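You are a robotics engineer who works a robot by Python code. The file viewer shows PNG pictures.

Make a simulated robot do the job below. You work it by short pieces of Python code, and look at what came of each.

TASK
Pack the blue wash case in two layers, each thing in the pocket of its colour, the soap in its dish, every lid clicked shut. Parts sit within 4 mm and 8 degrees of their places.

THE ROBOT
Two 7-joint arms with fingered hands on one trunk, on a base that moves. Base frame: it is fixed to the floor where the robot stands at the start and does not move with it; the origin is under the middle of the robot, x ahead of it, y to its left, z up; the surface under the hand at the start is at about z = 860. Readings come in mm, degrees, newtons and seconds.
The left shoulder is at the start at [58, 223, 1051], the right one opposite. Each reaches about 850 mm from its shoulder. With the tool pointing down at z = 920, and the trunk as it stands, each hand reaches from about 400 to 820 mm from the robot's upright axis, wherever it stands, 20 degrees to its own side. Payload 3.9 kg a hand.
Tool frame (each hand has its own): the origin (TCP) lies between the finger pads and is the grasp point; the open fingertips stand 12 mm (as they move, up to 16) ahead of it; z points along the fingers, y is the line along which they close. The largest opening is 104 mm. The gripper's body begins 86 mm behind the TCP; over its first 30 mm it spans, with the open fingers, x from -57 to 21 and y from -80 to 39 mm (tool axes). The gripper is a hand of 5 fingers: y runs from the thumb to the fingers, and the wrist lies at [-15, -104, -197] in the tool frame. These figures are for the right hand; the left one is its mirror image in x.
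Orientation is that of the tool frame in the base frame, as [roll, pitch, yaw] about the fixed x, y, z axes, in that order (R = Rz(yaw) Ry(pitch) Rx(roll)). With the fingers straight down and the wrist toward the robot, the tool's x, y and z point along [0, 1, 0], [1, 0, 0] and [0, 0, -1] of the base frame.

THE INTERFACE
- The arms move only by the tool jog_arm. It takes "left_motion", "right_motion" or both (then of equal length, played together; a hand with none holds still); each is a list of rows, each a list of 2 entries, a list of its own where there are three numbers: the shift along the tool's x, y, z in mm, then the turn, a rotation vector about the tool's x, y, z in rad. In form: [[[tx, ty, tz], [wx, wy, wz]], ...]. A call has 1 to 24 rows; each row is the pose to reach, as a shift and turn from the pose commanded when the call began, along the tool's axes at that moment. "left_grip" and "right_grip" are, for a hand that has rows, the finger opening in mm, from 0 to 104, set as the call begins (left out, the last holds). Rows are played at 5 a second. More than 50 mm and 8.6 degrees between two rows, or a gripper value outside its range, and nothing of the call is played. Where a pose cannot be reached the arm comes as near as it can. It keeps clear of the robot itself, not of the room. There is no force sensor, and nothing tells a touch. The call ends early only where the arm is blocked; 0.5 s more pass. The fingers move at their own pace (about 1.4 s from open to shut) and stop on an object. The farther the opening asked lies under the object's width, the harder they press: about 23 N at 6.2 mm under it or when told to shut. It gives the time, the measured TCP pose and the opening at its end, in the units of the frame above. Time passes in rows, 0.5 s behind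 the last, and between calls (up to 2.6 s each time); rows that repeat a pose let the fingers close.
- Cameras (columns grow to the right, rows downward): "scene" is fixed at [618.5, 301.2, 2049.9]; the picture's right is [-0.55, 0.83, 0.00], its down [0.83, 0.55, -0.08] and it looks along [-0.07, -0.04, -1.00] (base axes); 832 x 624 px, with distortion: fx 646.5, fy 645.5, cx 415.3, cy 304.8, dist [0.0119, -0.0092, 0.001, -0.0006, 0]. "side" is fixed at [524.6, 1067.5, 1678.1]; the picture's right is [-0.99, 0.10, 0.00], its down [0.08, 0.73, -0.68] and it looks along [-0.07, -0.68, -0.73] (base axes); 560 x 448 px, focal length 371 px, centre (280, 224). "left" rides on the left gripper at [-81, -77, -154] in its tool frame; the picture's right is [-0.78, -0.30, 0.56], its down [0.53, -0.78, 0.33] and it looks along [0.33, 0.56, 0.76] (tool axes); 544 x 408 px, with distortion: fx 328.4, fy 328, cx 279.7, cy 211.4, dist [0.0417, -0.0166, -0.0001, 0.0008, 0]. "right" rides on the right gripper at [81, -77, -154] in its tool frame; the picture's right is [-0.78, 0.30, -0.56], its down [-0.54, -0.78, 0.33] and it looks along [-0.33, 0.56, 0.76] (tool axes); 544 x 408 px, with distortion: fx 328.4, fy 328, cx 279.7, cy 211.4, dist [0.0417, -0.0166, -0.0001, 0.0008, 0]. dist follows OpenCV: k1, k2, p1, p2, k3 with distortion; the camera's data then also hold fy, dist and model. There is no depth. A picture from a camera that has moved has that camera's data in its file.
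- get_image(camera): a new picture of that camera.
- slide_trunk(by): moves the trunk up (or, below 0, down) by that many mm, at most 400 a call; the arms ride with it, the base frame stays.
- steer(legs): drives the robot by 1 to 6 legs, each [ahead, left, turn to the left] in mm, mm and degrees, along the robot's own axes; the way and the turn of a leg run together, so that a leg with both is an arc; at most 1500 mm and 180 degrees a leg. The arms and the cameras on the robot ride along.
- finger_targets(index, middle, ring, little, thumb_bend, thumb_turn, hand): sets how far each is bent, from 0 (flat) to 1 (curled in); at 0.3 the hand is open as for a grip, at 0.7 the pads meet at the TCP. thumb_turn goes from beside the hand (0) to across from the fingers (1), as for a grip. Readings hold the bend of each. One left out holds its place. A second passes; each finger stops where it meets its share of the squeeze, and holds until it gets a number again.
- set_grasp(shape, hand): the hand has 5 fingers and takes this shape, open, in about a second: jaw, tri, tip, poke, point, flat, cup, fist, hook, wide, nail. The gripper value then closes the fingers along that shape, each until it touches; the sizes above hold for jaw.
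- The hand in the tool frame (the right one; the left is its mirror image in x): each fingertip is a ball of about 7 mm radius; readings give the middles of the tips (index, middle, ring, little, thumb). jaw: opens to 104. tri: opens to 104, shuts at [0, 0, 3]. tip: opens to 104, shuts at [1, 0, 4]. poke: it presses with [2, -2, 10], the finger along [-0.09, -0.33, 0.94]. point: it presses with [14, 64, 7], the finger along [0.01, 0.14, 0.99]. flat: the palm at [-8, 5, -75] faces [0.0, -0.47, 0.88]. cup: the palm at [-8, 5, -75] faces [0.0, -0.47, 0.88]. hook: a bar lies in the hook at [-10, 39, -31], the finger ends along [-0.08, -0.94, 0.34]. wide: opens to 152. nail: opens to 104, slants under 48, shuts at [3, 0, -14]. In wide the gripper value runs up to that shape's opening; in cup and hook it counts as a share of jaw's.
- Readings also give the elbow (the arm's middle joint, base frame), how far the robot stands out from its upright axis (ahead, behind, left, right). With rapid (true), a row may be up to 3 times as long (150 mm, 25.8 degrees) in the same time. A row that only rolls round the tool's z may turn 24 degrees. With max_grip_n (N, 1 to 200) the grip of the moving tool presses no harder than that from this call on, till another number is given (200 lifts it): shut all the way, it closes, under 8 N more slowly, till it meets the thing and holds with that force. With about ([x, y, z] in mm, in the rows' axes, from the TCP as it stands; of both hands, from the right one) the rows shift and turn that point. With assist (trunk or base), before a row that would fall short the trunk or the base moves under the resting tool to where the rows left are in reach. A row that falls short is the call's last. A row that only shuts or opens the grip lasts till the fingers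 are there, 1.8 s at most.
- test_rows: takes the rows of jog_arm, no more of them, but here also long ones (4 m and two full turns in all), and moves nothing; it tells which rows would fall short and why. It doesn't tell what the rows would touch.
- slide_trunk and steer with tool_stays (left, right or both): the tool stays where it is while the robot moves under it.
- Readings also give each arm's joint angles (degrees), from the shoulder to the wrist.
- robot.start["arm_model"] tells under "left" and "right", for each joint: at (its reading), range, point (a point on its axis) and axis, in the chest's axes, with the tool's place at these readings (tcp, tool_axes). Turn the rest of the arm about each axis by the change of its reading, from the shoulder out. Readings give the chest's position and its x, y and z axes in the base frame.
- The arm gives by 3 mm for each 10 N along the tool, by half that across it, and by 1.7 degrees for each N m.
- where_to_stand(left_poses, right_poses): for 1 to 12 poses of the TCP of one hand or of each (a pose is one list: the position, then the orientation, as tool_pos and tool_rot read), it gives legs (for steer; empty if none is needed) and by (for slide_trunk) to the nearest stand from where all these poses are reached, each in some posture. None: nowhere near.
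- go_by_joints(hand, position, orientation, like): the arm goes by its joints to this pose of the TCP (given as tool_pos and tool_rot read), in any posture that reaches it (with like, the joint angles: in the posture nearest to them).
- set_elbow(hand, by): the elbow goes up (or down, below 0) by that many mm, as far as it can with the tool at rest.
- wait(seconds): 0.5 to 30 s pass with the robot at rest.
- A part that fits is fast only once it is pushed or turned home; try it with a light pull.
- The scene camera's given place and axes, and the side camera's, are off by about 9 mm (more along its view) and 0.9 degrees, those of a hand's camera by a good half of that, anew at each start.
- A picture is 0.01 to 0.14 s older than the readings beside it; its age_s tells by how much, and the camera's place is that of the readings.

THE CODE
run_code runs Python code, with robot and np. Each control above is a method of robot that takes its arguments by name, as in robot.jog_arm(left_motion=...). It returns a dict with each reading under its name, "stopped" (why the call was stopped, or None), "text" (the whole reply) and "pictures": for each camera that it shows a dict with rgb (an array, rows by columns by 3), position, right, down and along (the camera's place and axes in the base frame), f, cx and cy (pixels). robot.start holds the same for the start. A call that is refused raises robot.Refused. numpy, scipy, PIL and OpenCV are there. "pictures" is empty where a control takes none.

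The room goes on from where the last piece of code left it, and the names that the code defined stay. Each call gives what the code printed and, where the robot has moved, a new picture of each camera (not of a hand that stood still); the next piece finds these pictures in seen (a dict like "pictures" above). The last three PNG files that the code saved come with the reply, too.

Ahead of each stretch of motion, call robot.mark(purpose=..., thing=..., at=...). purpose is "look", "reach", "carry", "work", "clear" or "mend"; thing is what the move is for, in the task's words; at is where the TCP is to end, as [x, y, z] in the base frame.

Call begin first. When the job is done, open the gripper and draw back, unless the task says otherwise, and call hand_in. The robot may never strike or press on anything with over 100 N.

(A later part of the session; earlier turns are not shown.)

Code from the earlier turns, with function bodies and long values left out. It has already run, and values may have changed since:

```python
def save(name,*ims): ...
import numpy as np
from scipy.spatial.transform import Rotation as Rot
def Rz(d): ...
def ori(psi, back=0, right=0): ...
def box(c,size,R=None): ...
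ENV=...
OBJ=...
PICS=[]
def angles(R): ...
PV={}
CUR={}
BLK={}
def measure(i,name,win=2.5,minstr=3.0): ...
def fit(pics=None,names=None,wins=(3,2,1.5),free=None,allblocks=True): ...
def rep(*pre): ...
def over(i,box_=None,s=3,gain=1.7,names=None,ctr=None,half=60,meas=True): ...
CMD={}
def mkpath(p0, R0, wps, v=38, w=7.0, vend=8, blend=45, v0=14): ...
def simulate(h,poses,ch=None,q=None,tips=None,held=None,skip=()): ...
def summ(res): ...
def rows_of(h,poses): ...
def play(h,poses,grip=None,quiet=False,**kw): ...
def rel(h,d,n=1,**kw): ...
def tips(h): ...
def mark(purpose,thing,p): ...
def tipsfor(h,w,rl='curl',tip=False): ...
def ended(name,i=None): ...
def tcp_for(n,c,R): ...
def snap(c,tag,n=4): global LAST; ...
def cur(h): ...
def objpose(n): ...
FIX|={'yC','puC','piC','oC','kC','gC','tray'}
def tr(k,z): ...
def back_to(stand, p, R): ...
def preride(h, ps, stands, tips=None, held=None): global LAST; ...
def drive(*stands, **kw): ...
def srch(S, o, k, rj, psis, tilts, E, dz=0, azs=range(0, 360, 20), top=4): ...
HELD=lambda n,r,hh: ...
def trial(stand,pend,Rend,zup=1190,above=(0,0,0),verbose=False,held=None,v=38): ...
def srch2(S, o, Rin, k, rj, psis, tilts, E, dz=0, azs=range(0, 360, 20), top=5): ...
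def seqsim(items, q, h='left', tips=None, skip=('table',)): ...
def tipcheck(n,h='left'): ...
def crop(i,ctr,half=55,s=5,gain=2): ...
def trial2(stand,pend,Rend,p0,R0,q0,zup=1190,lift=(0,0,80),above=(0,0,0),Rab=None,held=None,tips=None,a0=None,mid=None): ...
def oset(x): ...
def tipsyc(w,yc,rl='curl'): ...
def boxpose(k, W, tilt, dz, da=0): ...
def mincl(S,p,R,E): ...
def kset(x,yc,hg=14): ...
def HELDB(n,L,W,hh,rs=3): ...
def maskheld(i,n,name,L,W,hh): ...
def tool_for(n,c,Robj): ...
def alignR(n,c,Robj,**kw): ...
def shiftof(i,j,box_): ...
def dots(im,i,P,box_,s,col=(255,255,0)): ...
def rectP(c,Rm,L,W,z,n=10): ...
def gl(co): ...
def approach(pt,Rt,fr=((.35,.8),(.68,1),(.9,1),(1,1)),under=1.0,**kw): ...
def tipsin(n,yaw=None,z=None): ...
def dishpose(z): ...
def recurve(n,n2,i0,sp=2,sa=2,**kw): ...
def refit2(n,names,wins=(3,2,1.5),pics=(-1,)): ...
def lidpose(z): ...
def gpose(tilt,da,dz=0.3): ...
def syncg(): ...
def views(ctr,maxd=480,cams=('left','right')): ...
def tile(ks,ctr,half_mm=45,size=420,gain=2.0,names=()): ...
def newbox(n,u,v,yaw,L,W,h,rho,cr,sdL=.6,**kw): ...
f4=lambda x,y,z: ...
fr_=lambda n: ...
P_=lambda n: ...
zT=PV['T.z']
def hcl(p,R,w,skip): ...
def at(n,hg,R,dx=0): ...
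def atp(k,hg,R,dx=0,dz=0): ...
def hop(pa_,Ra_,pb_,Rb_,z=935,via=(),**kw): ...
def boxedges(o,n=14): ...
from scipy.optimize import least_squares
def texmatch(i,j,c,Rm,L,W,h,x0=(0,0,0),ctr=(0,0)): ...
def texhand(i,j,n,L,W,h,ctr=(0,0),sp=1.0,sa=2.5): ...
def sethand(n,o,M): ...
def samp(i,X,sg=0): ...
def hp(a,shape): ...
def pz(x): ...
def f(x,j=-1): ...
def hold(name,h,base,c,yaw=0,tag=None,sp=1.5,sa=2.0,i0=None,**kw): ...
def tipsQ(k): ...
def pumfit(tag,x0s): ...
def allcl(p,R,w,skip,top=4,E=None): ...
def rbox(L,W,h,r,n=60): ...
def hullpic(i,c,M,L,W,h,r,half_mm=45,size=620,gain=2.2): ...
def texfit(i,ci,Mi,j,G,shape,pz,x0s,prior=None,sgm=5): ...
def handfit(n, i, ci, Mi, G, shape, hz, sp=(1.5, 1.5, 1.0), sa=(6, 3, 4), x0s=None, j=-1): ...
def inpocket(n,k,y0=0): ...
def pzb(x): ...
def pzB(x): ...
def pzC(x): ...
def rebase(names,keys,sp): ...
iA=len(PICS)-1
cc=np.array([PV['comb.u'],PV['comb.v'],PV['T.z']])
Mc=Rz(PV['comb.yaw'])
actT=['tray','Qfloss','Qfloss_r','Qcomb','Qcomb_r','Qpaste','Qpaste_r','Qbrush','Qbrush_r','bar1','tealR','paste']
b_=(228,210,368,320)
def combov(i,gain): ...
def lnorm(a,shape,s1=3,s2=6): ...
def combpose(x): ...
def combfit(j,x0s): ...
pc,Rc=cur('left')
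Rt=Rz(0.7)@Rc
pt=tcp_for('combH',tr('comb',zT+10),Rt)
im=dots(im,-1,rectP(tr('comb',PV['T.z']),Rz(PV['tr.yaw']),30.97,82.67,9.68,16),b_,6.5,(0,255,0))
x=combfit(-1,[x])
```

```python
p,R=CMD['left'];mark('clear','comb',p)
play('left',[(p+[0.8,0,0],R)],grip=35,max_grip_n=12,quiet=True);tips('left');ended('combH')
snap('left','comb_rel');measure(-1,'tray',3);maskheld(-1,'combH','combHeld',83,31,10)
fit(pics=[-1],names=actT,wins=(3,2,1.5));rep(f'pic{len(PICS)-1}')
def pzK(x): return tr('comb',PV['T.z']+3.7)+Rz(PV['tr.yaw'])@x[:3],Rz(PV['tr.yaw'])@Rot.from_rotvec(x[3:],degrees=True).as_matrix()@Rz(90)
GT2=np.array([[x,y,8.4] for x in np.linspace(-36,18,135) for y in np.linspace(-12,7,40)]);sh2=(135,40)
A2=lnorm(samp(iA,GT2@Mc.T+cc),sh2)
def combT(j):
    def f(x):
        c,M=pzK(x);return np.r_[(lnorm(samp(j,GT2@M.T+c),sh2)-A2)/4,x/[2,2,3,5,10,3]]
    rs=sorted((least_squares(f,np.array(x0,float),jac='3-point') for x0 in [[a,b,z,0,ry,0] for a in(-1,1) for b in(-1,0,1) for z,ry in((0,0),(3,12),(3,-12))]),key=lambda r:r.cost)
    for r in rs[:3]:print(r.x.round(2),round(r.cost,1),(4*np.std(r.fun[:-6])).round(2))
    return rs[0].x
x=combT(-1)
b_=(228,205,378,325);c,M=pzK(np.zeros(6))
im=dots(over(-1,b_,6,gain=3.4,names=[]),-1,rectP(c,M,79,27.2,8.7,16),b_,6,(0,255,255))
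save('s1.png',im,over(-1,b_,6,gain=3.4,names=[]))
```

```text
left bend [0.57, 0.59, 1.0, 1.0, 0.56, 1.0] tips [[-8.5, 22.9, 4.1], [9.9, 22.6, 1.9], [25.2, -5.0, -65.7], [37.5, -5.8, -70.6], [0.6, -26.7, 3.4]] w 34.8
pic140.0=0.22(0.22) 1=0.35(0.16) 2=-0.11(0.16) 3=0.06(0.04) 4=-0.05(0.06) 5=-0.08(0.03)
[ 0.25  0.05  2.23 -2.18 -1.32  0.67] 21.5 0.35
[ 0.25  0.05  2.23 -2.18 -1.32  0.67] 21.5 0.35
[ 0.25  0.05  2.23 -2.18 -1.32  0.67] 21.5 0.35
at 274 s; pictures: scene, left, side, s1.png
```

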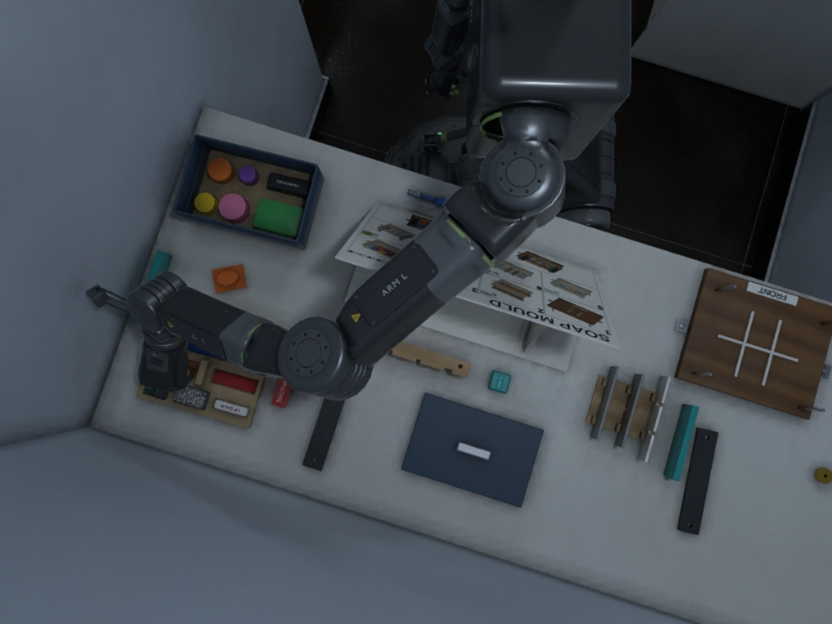

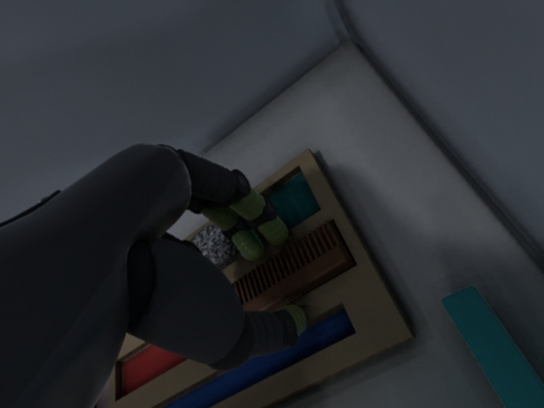

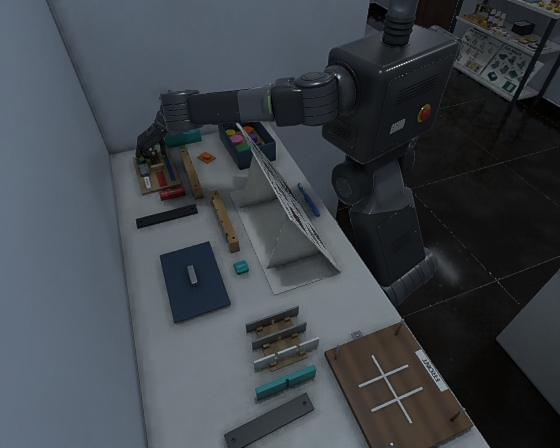

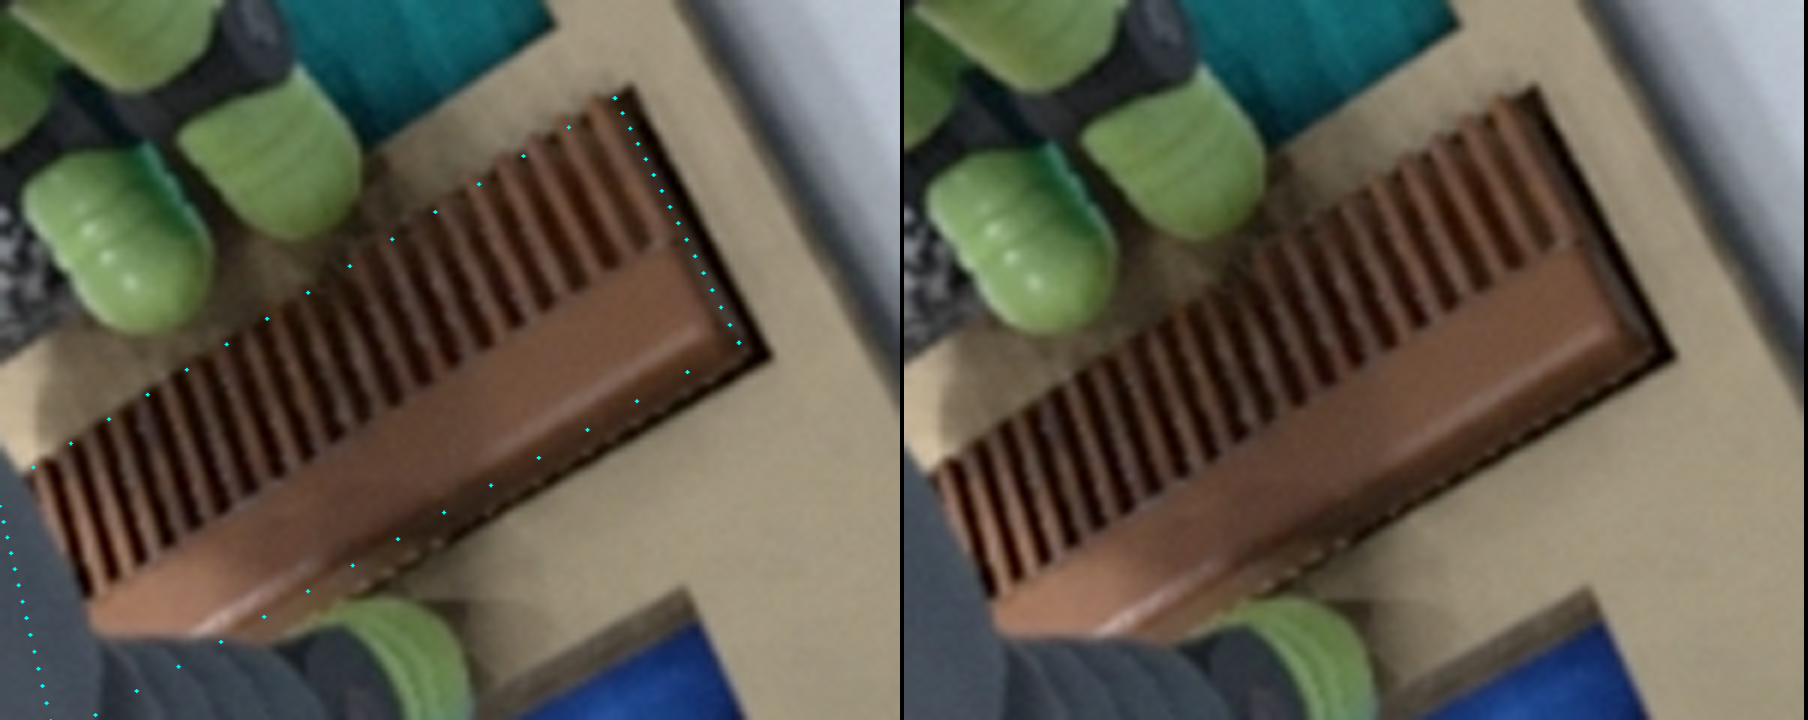

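```python
print(CUR['Qcomb']);print(CUR['Qcomb_r']);rep('Qcomb','Qfloss','Qbrush','Qpaste','Qpumice','Qbalm')
def flat(j,zs):
    for z in zs:
        def f(x):
            c,M=pzK(np.array([x[0],x[1],z,0,0,x[2]]));return (lnorm(samp(j,GT2@M.T+c),sh2)-A2)/4
        r=min((least_squares(f,np.array([a,b,0.]),jac='3-point') for a in(-1,1) for b in(-1,0,1)),key=lambda r:r.cost);print(z,r.x.round(2),round(r.cost,1))
flat(-1,[0,1,2,3])
# empty pockets in picture 125 (tray pose of that time)
old=dict(u=819.94,v=-221.73,yaw=1.53)
def trO(k,z): 
    x=Rz(old['yaw'])@np.array([PV[f'Q{k}.a'],PV[f'Q{k}.b'],0]);return np.array([old['u']+x[0],old['v']+x[1],z])
b_=(235,110,395,230);im=over(115,b_,10,gain=2.2,names=[])
for k in('comb','floss','brush'):
    for z,col in((3.7,(255,255,0)),(9.65,(0,255,0))):im=dots(im,115,rectP(trO(k,PV['T.z']),Rz(old['yaw']),PV[f'Q{k}.L'],PV[f'Q{k}.W'],z,12),b_,10,col)
save('s1.png',im)
```

```text
{'fr': ('pl', 'tr.u', 'tr.v', 'tr.yaw'), 'u': 'Qcomb.a', 'v': 'Qcomb.b', 'L': 'Qcomb.L', 'W': 'Qcomb.W', 'z1': ('T.z', 'tr.h'), 'mode': 'topnear', 'own': ('tray',), 'lw': 0.4, 'sig': 0.4}
{'fr': ('pl', 'tr.u', 'tr.v', 'tr.yaw'), 'u': 'Qcomb.a', 'v': 'Qcomb.b', 'L': 'Qcomb.L', 'W': 'Qcomb.W', 'z1': ('T.z', 'tr.h'), 'mode': 'topfar', 'own': ('tray',), 'lw': 1, 'sig': 0.4, 'cams': ('left', 'right'), 'pol': (-1, -1, -1)}
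Qcomb.a=-7.92(0.03) b=-56.06(0.06) L=31.00(0.04) W=82.70(0.10)
Qfloss.a=37.01(0.04) b=-73.94(0.05) L=38.96(0.06) W=38.77(0.06)
Qbrush.a=-45.04(0.02) b=-0.07(0.05) L=15.66(0.03) W=162.78(0.08)
Qpaste.a=-8.02(0.03) b=56.02(0.05) L=27.07(0.03) W=82.82(0.06)
Qpumice.a=38.01(0.04) b=-8.05(0.06) L=34.91(0.07) W=59.20(0.08)
Qbalm.a=37.87(0.03) b=63.98(0.07) L=19.10(0.04) W=63.11(0.09)
0 [1.05 1.4  1.15] 22.4
1 [0.61 0.98 1.12] 25.8
2 [0.13 0.56 1.07] 36.8
3 [-0.41  0.13  1.05] 55.3
at 274 s; pictures: s1.png
```

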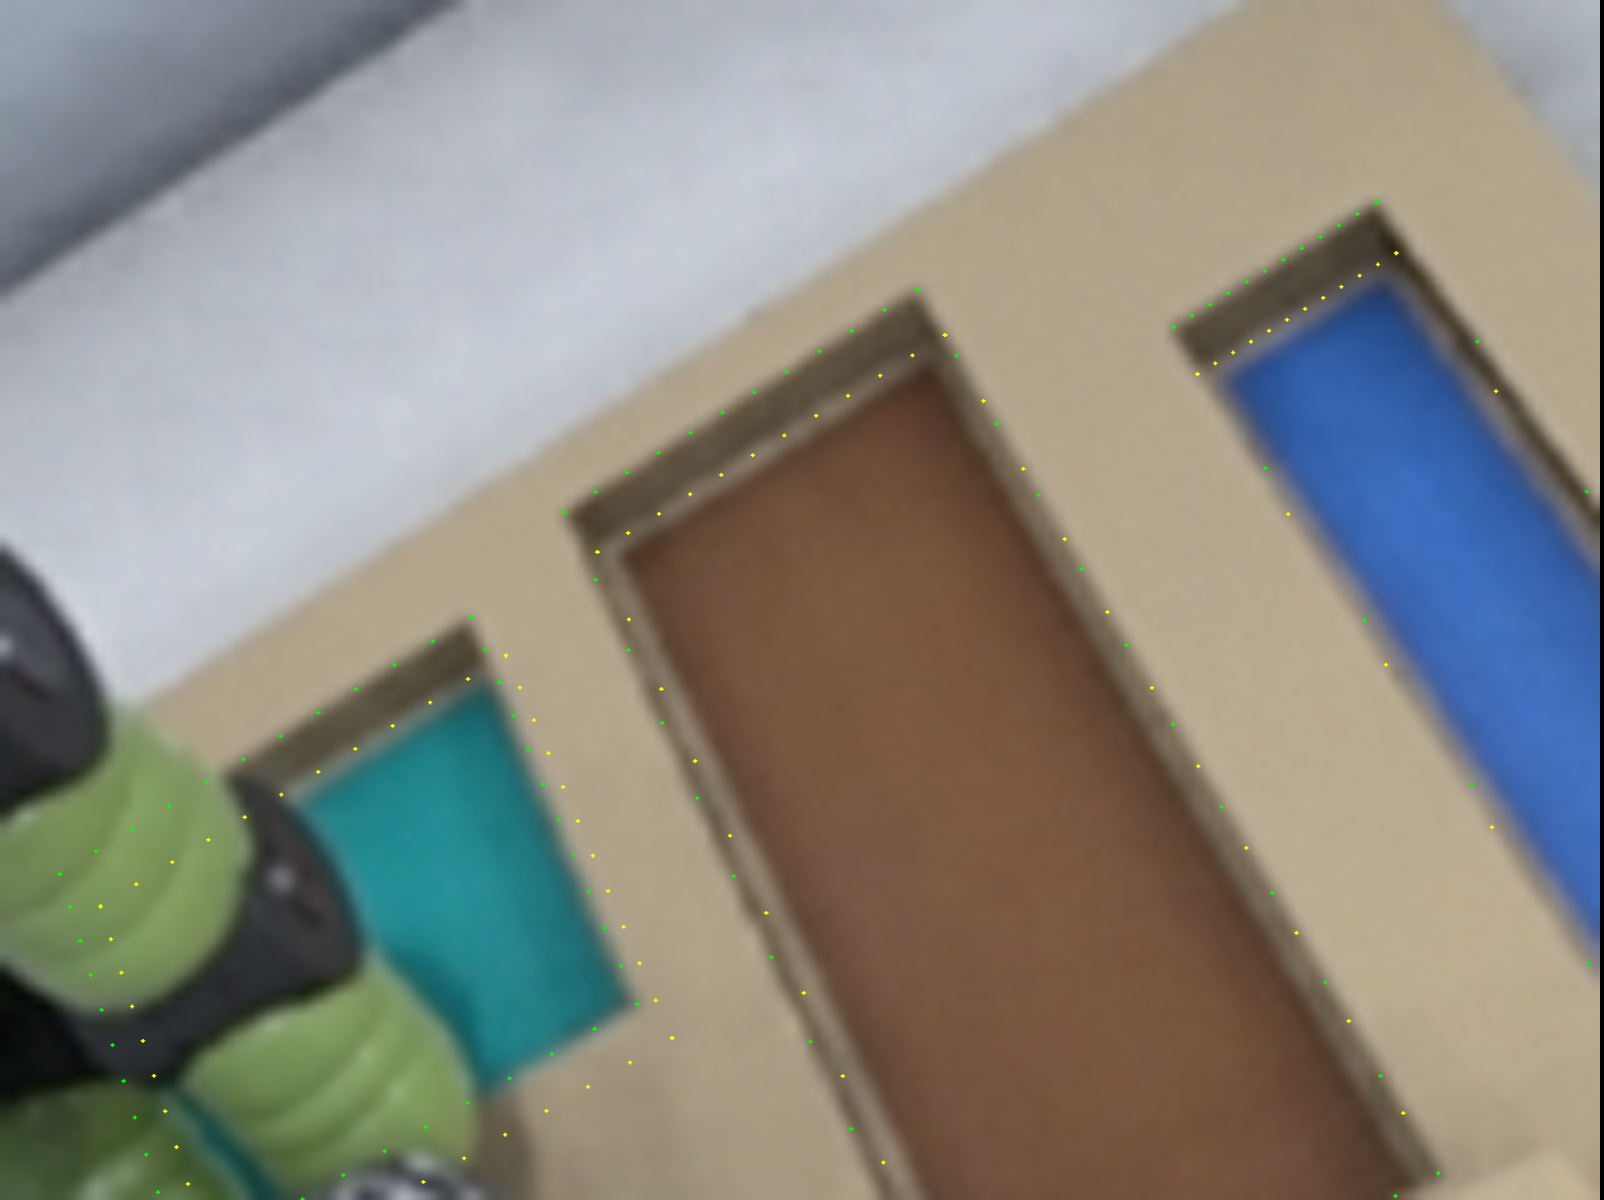

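```python
OBJ['combT']=box(tr('comb',zT+3.7+4.5)+[1,1.4,0],[27,78.8,9],Rz(PV['tr.yaw']));FIX.add('combT');EE={**ENV,**OBJ}
cf=np.array([PV['floss.u'],PV['floss.v'],PV['T.z']]);print(views(cf+[0,0,6]))
T43=tipsfor('left',44);p,R=CMD['left']
for psi in(-178.2,-88.2):
  for bk,rt in((0,0),(0,-4),(0,4),(-4,0),(4,0)):
    RF=ori(psi,bk,rt);pF=at('floss',9.3,RF)
    Rm=ori(-80,0,0)
    ps=mkpath(p,R,[(p+[0,3,50],R),(np.array([800,-60,940.]),Rm),(pF+[40,-30,70],RF),(pF+[0,0,40],RF),(pF,RF)],blend=30)
    print(psi,bk,rt,allcl(pF,RF,44,('floss',),2),end=' ');summ(simulate('left',ps,tips=T43,skip=('table','floss','tray','combT','pumiceT')))
vs=sorted(views(cf+[0,0,6]),key=lambda v:v[1])[:3]
save('s1.png',*[hullpic(v[0],cf,Rz(PV['floss.yaw']),35,35,13.1,4,40,600,gain=1.6) for v in vs])
```

```text
[(53, 473, 10), (64, 268, 40), (65, 268, 40), (66, 272, 47), (67, 265, 49), (68, 265, 49), (69, 254, 40), (70, 253, 40)]
-178.2 0 0 [(14.8, 'bar2', 31), (16.7, 'clid', 44)] rows 33 ikerr 0.0 margin 13 arm (51.9, 'board', 0) hand (8.7, 'wallR', 0) held (999, '', 0) other 336 qend [  89  132 -128  109  108  -78 -137]
-178.2 0 -4 [(10.6, 'bar2', 31), (16.6, 'board_base', 16)] rows 33 ikerr 0.0 margin 15 arm (51.9, 'board', 0) hand (8.7, 'wallR', 0) held (999, '', 0) other 336 qend [  87  129 -128  109  107  -77 -132]
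-178.2 0 4 [(16.7, 'clid', 44), (17.3, 'board_base', 16)] rows 33 ikerr 0.0 margin 10 arm (51.9, 'board', 0) hand (8.7, 'wallR', 0) held (999, '', 0) other 336 qend [  90  135 -128  108  108  -78 -141]
-178.2 -4 0 [(14.2, 'board_base', 15), (14.7, 'bar2', 31)] rows 33 ikerr 0.0 margin 11 arm (51.9, 'board', 0) hand (8.7, 'wallR', 0) held (999, '', 0) other 336 qend [  87  134 -127  112  104  -74 -134]
-178.2 4 0 [(14.6, 'clid', 43), (15.4, 'bar2', 31)] rows 33 ikerr 0.0 margin 15 arm (51.9, 'board', 0) hand (8.7, 'wallR', 0) held (999, '', 0) other 336 qend [  91  130 -129  105  111  -81 -139]
-88.2 0 0 [(5.6, 'bar2', 13), (24.2, 'board_g14', 61)] rows 27 ikerr 19.0 margin 2 arm (32.6, 'board', 26) hand (5.6, 'bar2', 26) held (999, '', 0) other 336 qend [  72  145 -137  115  160  -25 -119]
-88.2 0 -4 [(6.8, 'bar2', 13), (27.1, 'board_g14', 61)] rows 27 ikerr 6.7 margin 3 arm (44.9, 'board', 26) hand (6.8, 'bar2', 26) held (999, '', 0) other 336 qend [  71  142 -136  113  161  -28 -116]
-88.2 0 4 [(5.0, 'bar2', 13), (19.4, 'board', 61)] rows 27 ikerr 20.1 margin 3 arm (31.7, 'board', 26) hand (3.6, 'board', 23) held (999, '', 0) other 336 qend [  70  143 -137  117  161  -19 -121]
-88.2 -4 0 [(2.1, 'bar2', 13), (12.4, 'board_g14', 61)] rows 27 ikerr 0.0 margin 2 arm (38.0, 'board', 26) hand (2.1, 'bar2', 26) held (999, '', 0) other 336 qend [  68  142 -136  117  158  -20 -115]
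-88.2 4 0 [(9.7, 'bar2', 13), (29.0, 'board', 61)] rows 27 ikerr 20.4 margin 3 arm (40.6, 'board', 26) hand (8.7, 'wallR', 0) held (999, '', 0) other 336 qend [  74  144 -137  112  161  -28 -120]
at 274 s; pictures: s1.png
```

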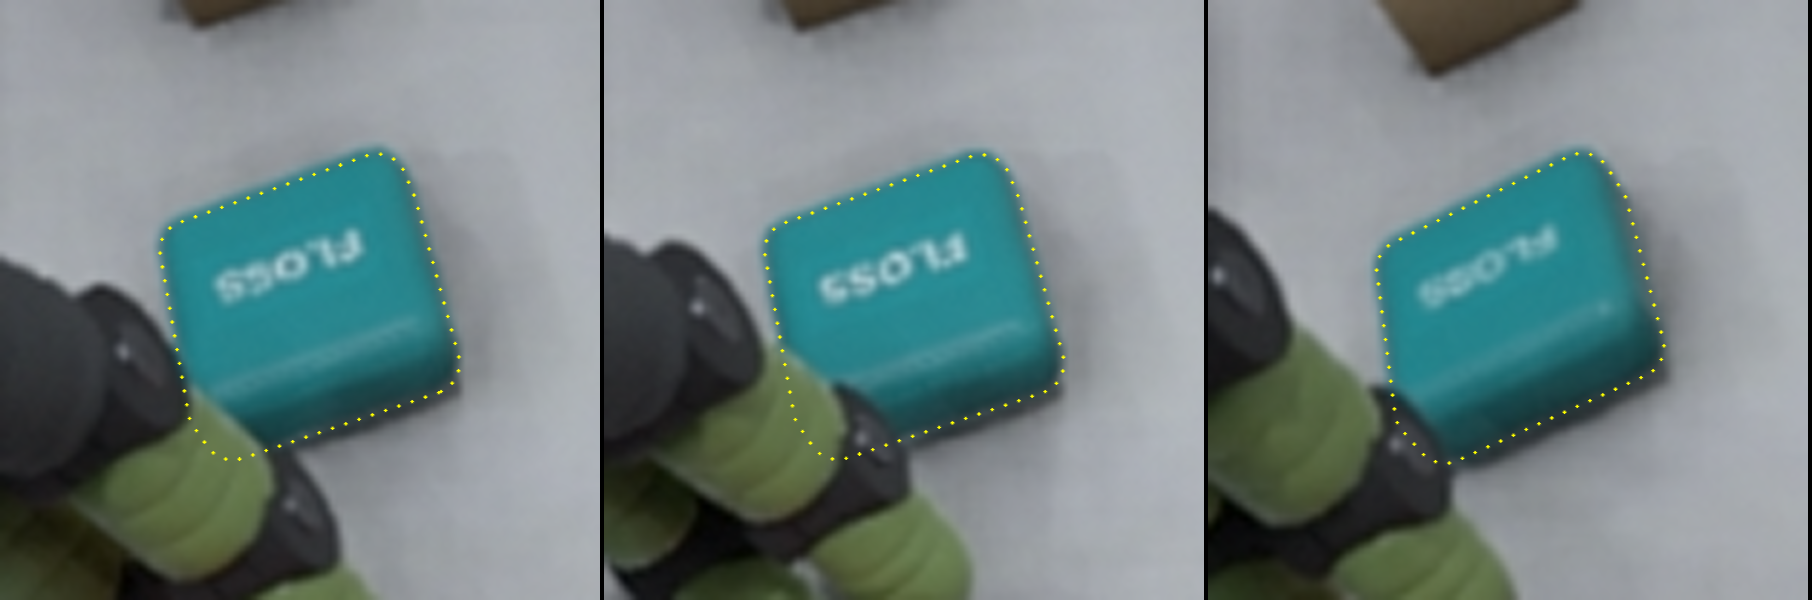

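```python
RF=ori(PV['floss.yaw']-180,0,-1);pF=at('floss',9.3,RF)
ps=mkpath(p,R,[(p+[0,3,48],R),(np.array([790,-20,945.]),ori(-90,0,0)),(pF+[22,-22,72],RF),(pF+[0,0,24],RF)],blend=30,w=7.8)
r=simulate('left',ps,tips=T43,skip=('table',));summ(r)
for (p_,R_),x_ in list(zip(ps,r))[::2]: print(p_.round(),angles(R_).round(),x_['arm'][:2],x_['hand'],round(x_['m']),x_['q'].round())
sub=ps[1::2]+[(pF,RF)]
print(robot.test_rows(left_motion=rows_of('left',sub))['text'])
```

```text
rows 29 ikerr 0.0 margin 14 arm (51.9, 'board', 0) hand (6.5, 'pumiceT', 0) held (999, '', 0) other 336 qend [  85  133 -123  111  109  -80 -135]
[ 813. -277.  893.] [ 1.  1. -2.] (51.9, 'board') (6.5, 'pumiceT', 17) 42 [  78.   46. -104.   66.   52.  -73.  111.]
[ 812. -258.  929.] [-5.  1. -2.] (65.1, 'board') (34.2, 'trayh', 17) 41 [  83.   54. -104.   78.   50.  -74.  107.]
[ 808. -215.  932.] [-21.   1.  -2.] (73.0, 'board') (30.0, 'trayh', 17) 41 [  84.   65. -106.   92.   45.  -66.   99.]
[ 804. -172.  934.] [-36.   1.  -1.] (76.5, 'board') (38.6, 'trayh', 8) 39 [  85.   76. -108.  102.   42.  -56.   86.]
[ 800. -130.  937.] [-51.   1.  -1.] (78.7, 'board') (49.7, 'paste', 45) 37 [  85.   87. -109.  107.   45.  -45.   68.]
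[796. -87. 940.] [-66.   1.  -1.] (80.8, 'board') (51.1, 'paste', 45) 34 [  85.   96. -109.  110.   57.  -34.   40.]
[792. -44. 943.] [-81.   0.  -0.] (83.1, 'board') (53.8, 'paste', 8) 35 [  82.  103. -107.  109.   84.  -29.   -0.]
[783.   1. 945.] [-97.  -0.  -0.] (83.0, 'board') (52.5, 'bar1', 8) 36 [  84.  109. -108.  108.  109.  -34.  -40.]
[766.  50. 945.] [-112.   -0.   -0.] (79.0, 'board') (64.6, 'blk1', 8) 32 [  88.  115. -111.  107.  120.  -45.  -65.]
[749.  99. 945.] [-127.   -0.   -0.] (77.3, 'board') (54.1, 'bar2', 8) 27 [  89.  120. -112.  107.  123.  -58.  -83.]
[733. 147. 945.] [-142.   -0.   -1.] (78.9, 'board') (39.0, 'bar2', 8) 24 [  89.  123. -112.  107.  123.  -69.  -99.]
[716. 196. 945.] [-157.   -0.   -1.] (82.7, 'board') (30.5, 'bar2', 8) 20 [  87.  127. -112.  108.  121.  -78. -113.]
[699. 245. 945.] [-173.   -0.   -1.] (89.2, 'board') (30.7, 'bar2', 17) 17 [  84.  130. -112.  110.  116.  -85. -126.]
[680. 276. 916.] [-178.   -0.   -1.] (88.7, 'board') (31.6, 'floss', 17) 14 [  84.  133. -118.  112.  111.  -83. -133.]
[671. 285. 897.] [-178.   -0.   -1.] (85.5, 'board') (16.6, 'floss', 45) 14 [  85.  133. -123.  111.  109.  -80. -135.]
every row is in reach
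left fingertips at the last pose, as now bent (base frame): [[542.0, 462.0, 871.0], [548.0, 443.0, 873.0], [579.0, 436.0, 941.0], [583.0, 425.0, 946.0], [593.0, 468.0, 872.0]]
at 274 s; pictures: scene, side
```

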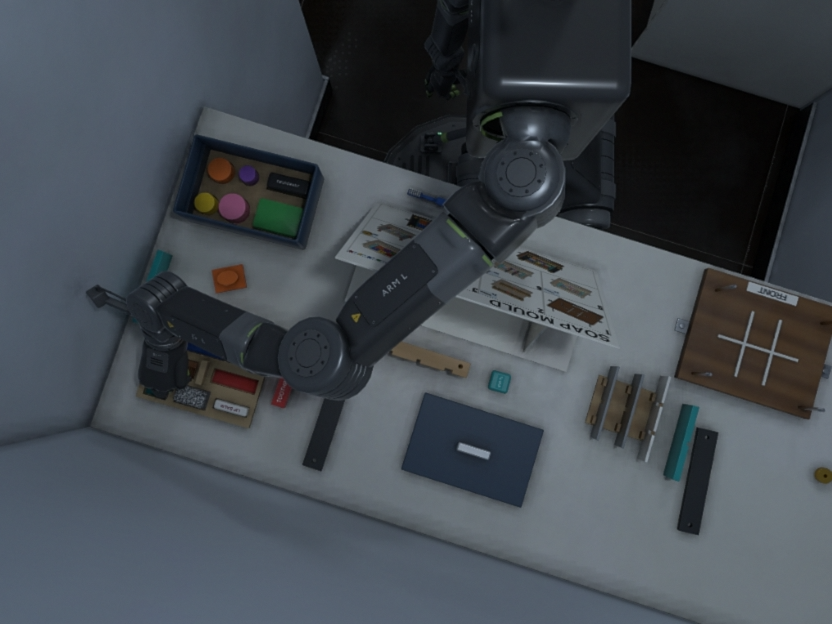

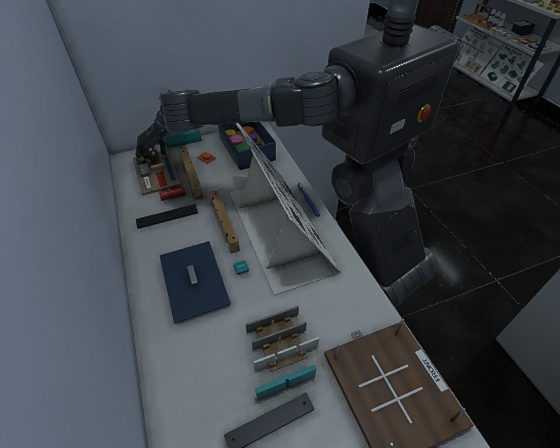

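```python
mark('reach','floss',pF)
play('left',ps[:12],quiet=True)
snap('left','mid');iM=len(PICS)-1
play('left',ps[12:],grip=45)
snap('left','floss_pre');tips('left')
PICS[iM]['env']={**ENV,**OBJ}
fit(pics=[iM],names=actT+['case'],wins=(3,2,1.5));rep('tr')
actF=['floss','bar2','clid']
fit(pics=[-1],names=actF,wins=(4,2.5,1.5));rep('floss',f'pic{len(PICS)-1}');tipsin('floss')
save('s1.png',over(-1,None,2.5,gain=2));save('s2.png',over(iM,None,3,gain=2))
```

```text
left p [670.7 285.3 899.7] ang [-178.2   -0.3   -1. ] w 42.9 q [  87  134 -122  112  108  -82 -134] elb [ 613.  464. 1266.] clr (81.7, 'board', 4)
   lag [-0.65  0.38  2.52] [ 0.01 -0.3  -0.04]
left bend [0.53, 0.53, 0.95, 0.96, 0.53, 1.0] tips [[-9.0, 29.0, 4.4], [8.5, 28.5, 3.3], [24.9, -6.0, -56.5], [36.2, -7.9, -61.9], [0.3, -30.8, 3.5]] w 42.9
tr.u=819.53(0.10) v=-222.46(0.11) yaw=1.42(0.03) h=9.67(0.04) L=128.56(0.05) W=208.49(0.10)
floss.u=672.14(0.09) v=285.04(0.09) yaw=1.88(0.18) L=35.15(0.07) W=35.95(0.10) h=13.18(0.11)
pic142.0=-0.01(0.27) 1=-0.14(0.26) 2=-0.27(0.27) 3=-0.06(0.06) 4=-0.04(0.07) 5=-0.11(0.06)
tips [[-28.7, 9.9, 36.2], [-28.3, -7.6, 37.0], [31.0, 0.3, 37.3]] [-178.35   -0.29   -0.88]
at 282 s; pictures: scene, left, side, s1.png, s2.png
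```

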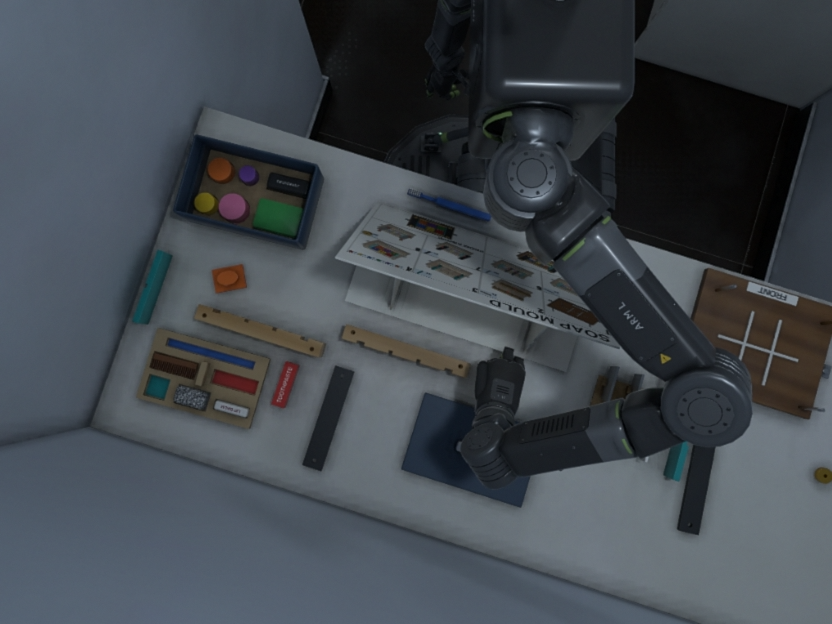

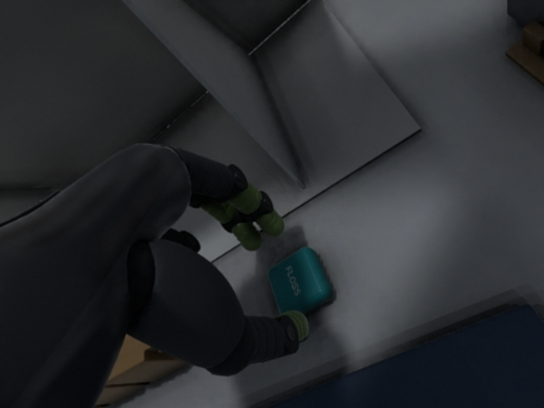

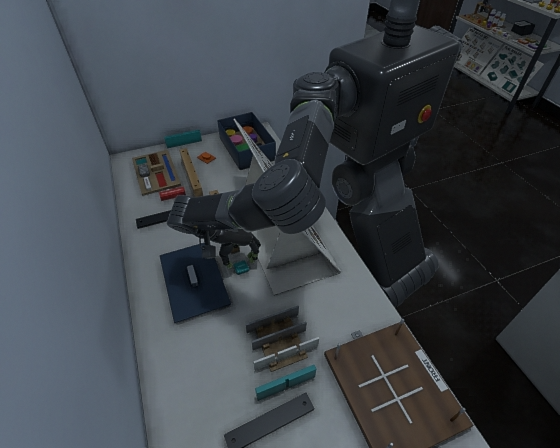

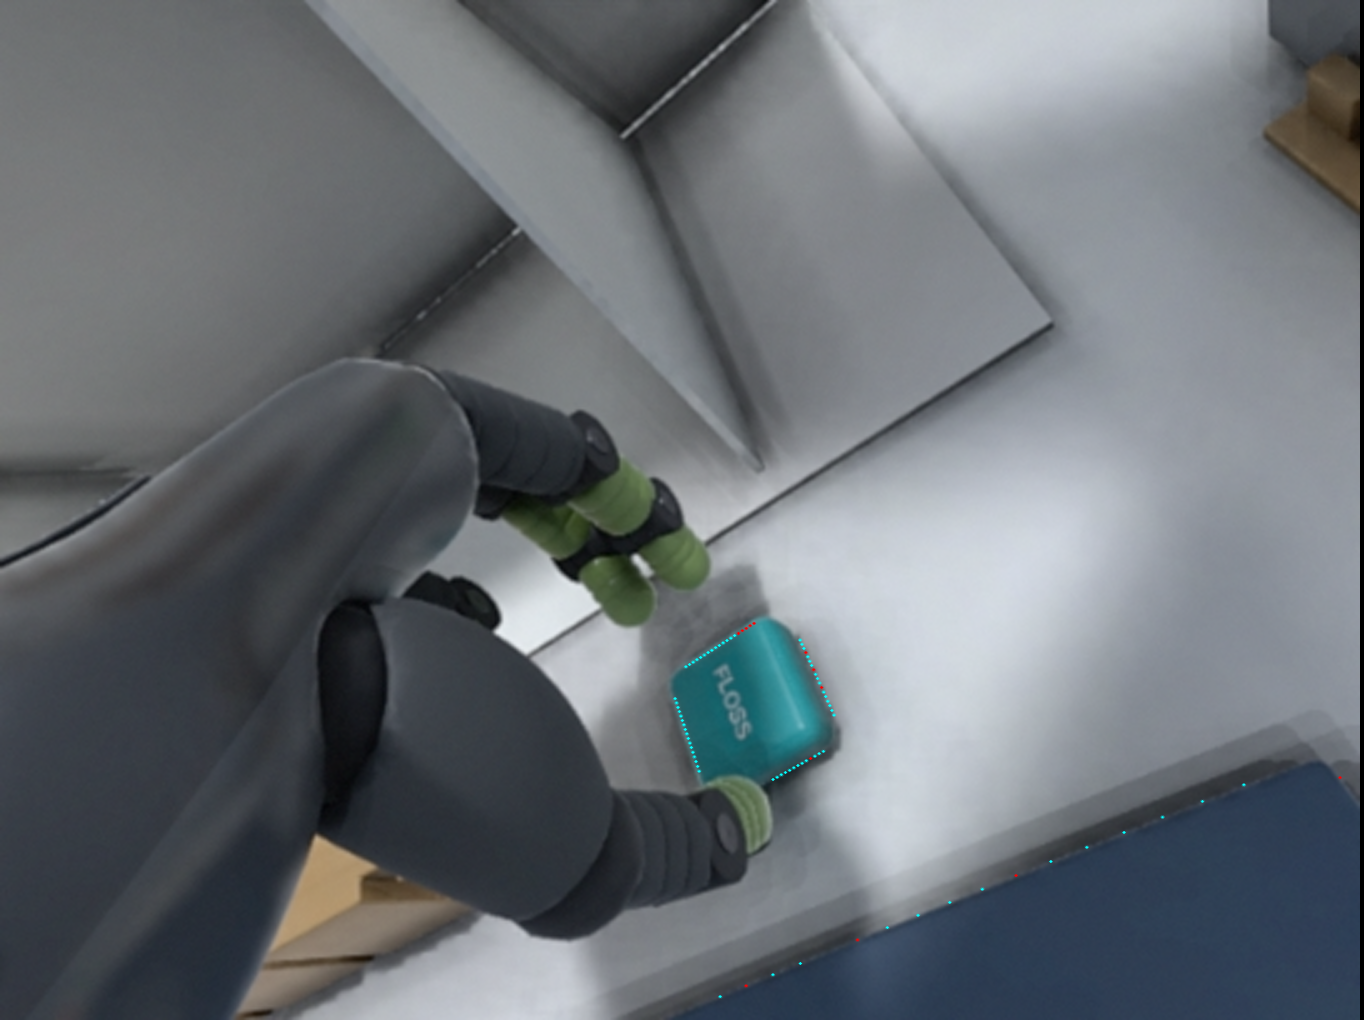

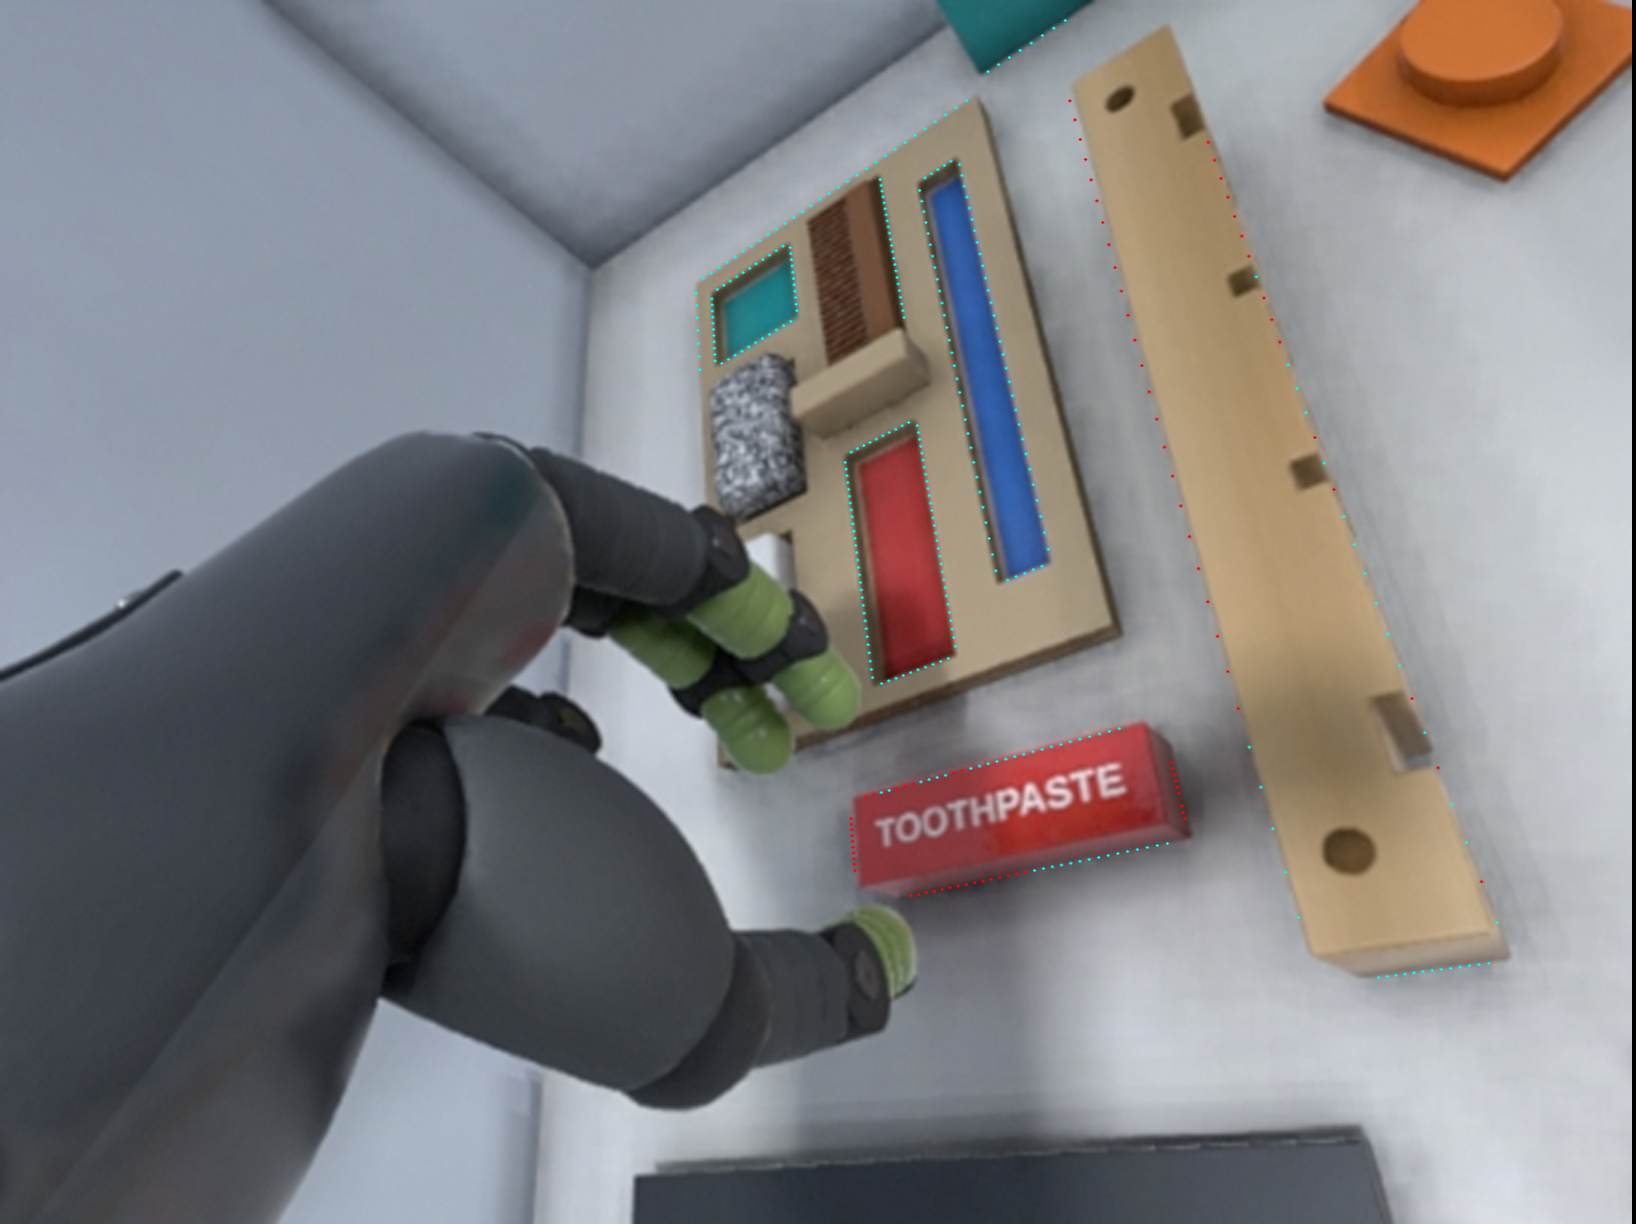

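```python
for b in [b for b in BLK if b[0]==iM and b[1] in('bar1','paste','tealR','case')]:BLK.pop(b)
RF=ori(PV['floss.yaw']-180,0,-0.5);pF=np.array([PV['floss.u'],PV['floss.v'],PV['T.z']+14.7])-RF@[0,-.8,0]
print(allcl(pF,RF,44,('floss',),3))
approach(pF,RF,fr=((.4,.8),(.75,1),(.93,1),(1,1)),under=0.9)
snap('left','floss_at');fit(pics=[-1],names=actF,wins=(3,2,1.5));rep('floss');tipsin('floss');print(cur('left')[0][2]-PV['T.z'])
save('s1.png',over(-1,(190,160,400,370),4,gain=2.4))
```

```text
[(15.2, 'bar2', 31), (17.3, 'clid', 44), (17.8, 'board_base', 16)]
d [ -0.99  -0.73 -26.81] [-0.39  0.28  0.23]
left p [671.1 286.3 872.6] ang [-178.2    0.1   -0.8] w 42.9 q [  90  132 -128  109  106  -79 -135] elb [ 623.  457. 1245.] clr (71.0, 'board', 4)
   lag [0.74 2.14 2.23] [ 0.18 -0.18 -0.26]
floss.u=672.16(0.09) v=285.08(0.09) yaw=1.82(0.17) L=35.20(0.07) W=35.91(0.09) h=13.25(0.10)
tips [[-30.5, 8.5, 8.7], [-30.0, -9.1, 9.6], [29.3, -0.9, 9.3]] [-178.24    0.21   -0.63]
12.887858245180496
at 283 s; pictures: scene, left, side, s1.png
```

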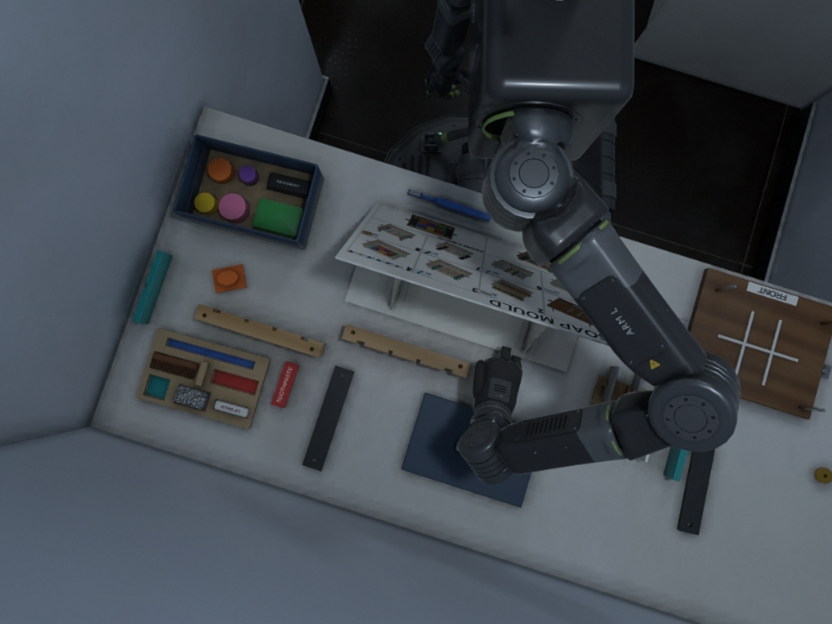

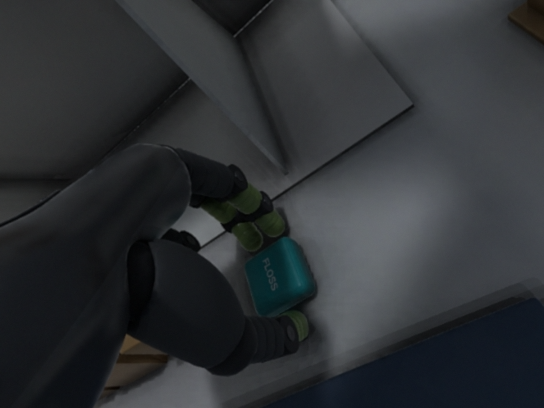

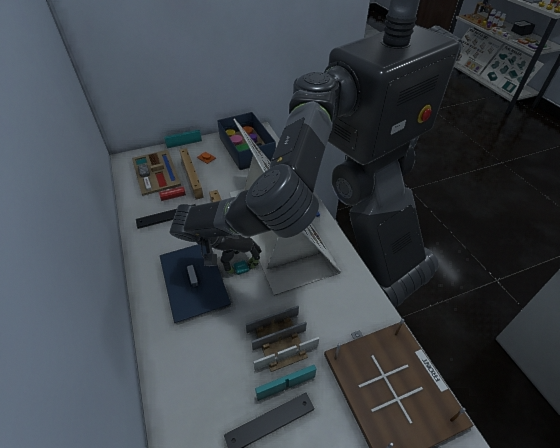

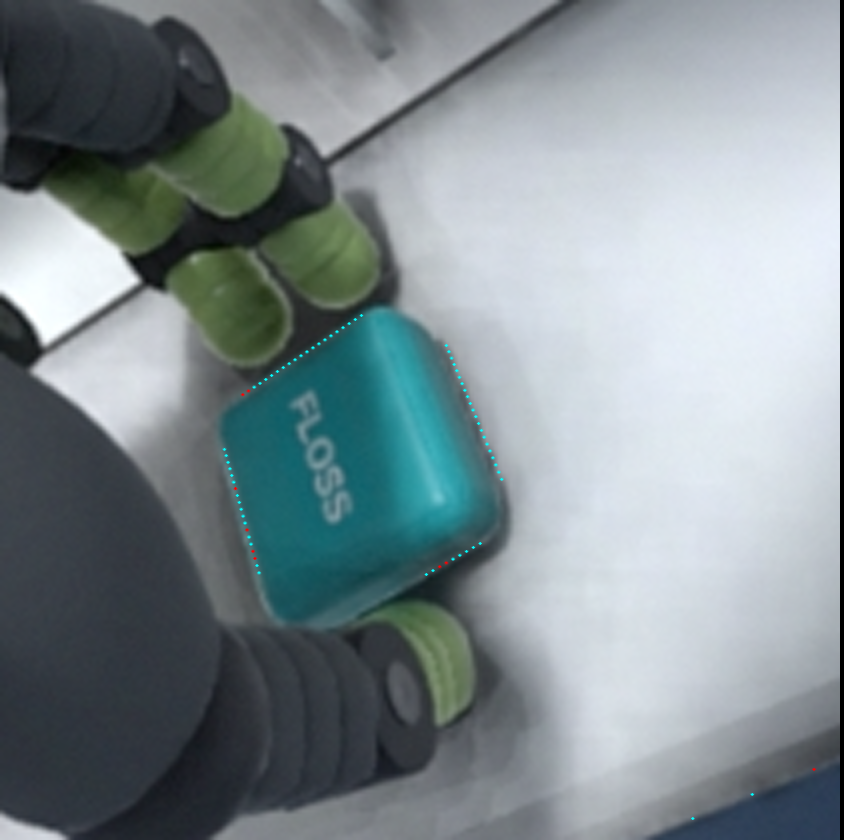

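```python
iA=len(PICS)-1;cf=np.array([PV['floss.u'],PV['floss.v'],PV['T.z']]);Mf=Rz(PV['floss.yaw'])
p,R=CMD['left'];ended('floss')
play('left',[(p+[0.3,0,2.6],R)],quiet=True)
play('left',[CMD['left']],grip=0,max_grip_n=9,quiet=True);tips('left')
snap('left','floss_grip');PICS[-1]['env']['floss']=box(cf+[0,0,7],[40,40,14],Mf);fit(pics=[-1],names=['bar2','clid'],wins=(3,2,1.5));tipsin('floss');print(cur('left')[0][2]-PV['T.z']);rep(f'pic{len(PICS)-1}')
GF=np.array([[x,y,13.2] for x in np.linspace(-13,13,56) for y in np.linspace(-5,5,22)])
x=texfit(iA,cf,Mf,-1,GF,(56,22),lambda x:(cf+Mf@[x[0],x[1],0],Mf@Rz(x[2])),[[a,0,0] for a in(-2,-1,0,1,2)],sgm=6)
cf2,Mf2=cf+Mf@[x[0],x[1],0],Mf@Rz(x[2])
save('s1.png',hullpic(iA,cf,Mf,35.2,35.6,13.2,3.5,40,800,gain=2.6),hullpic(-1,cf2,Mf2,35.2,35.6,13.2,3.5,40,800,gain=2.6))
```

```text
left bend [0.58, 0.58, 0.99, 1.0, 0.58, 1.0] tips [[-8.4, 23.6, 3.7], [8.8, 23.3, 3.8], [24.1, -7.3, -61.4], [36.4, -7.6, -66.6], [-0.4, -22.7, 2.9]] w 32.1
tips [[-25.2, 7.7, 12.6], [-24.9, -9.5, 12.3], [21.1, -0.3, 13.1]] [-178.11    0.23   -0.65]
16.098952999117614
pic144.0=-0.04(0.43) 1=-0.11(0.31) 2=0.06(0.41) 3=-0.02(0.07) 4=-0.00(0.08) 5=-0.02(0.06)
tex [-1.9   0.04 -0.44] res 0.34
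at 285 s; pictures: scene, left, side, s1.png
```

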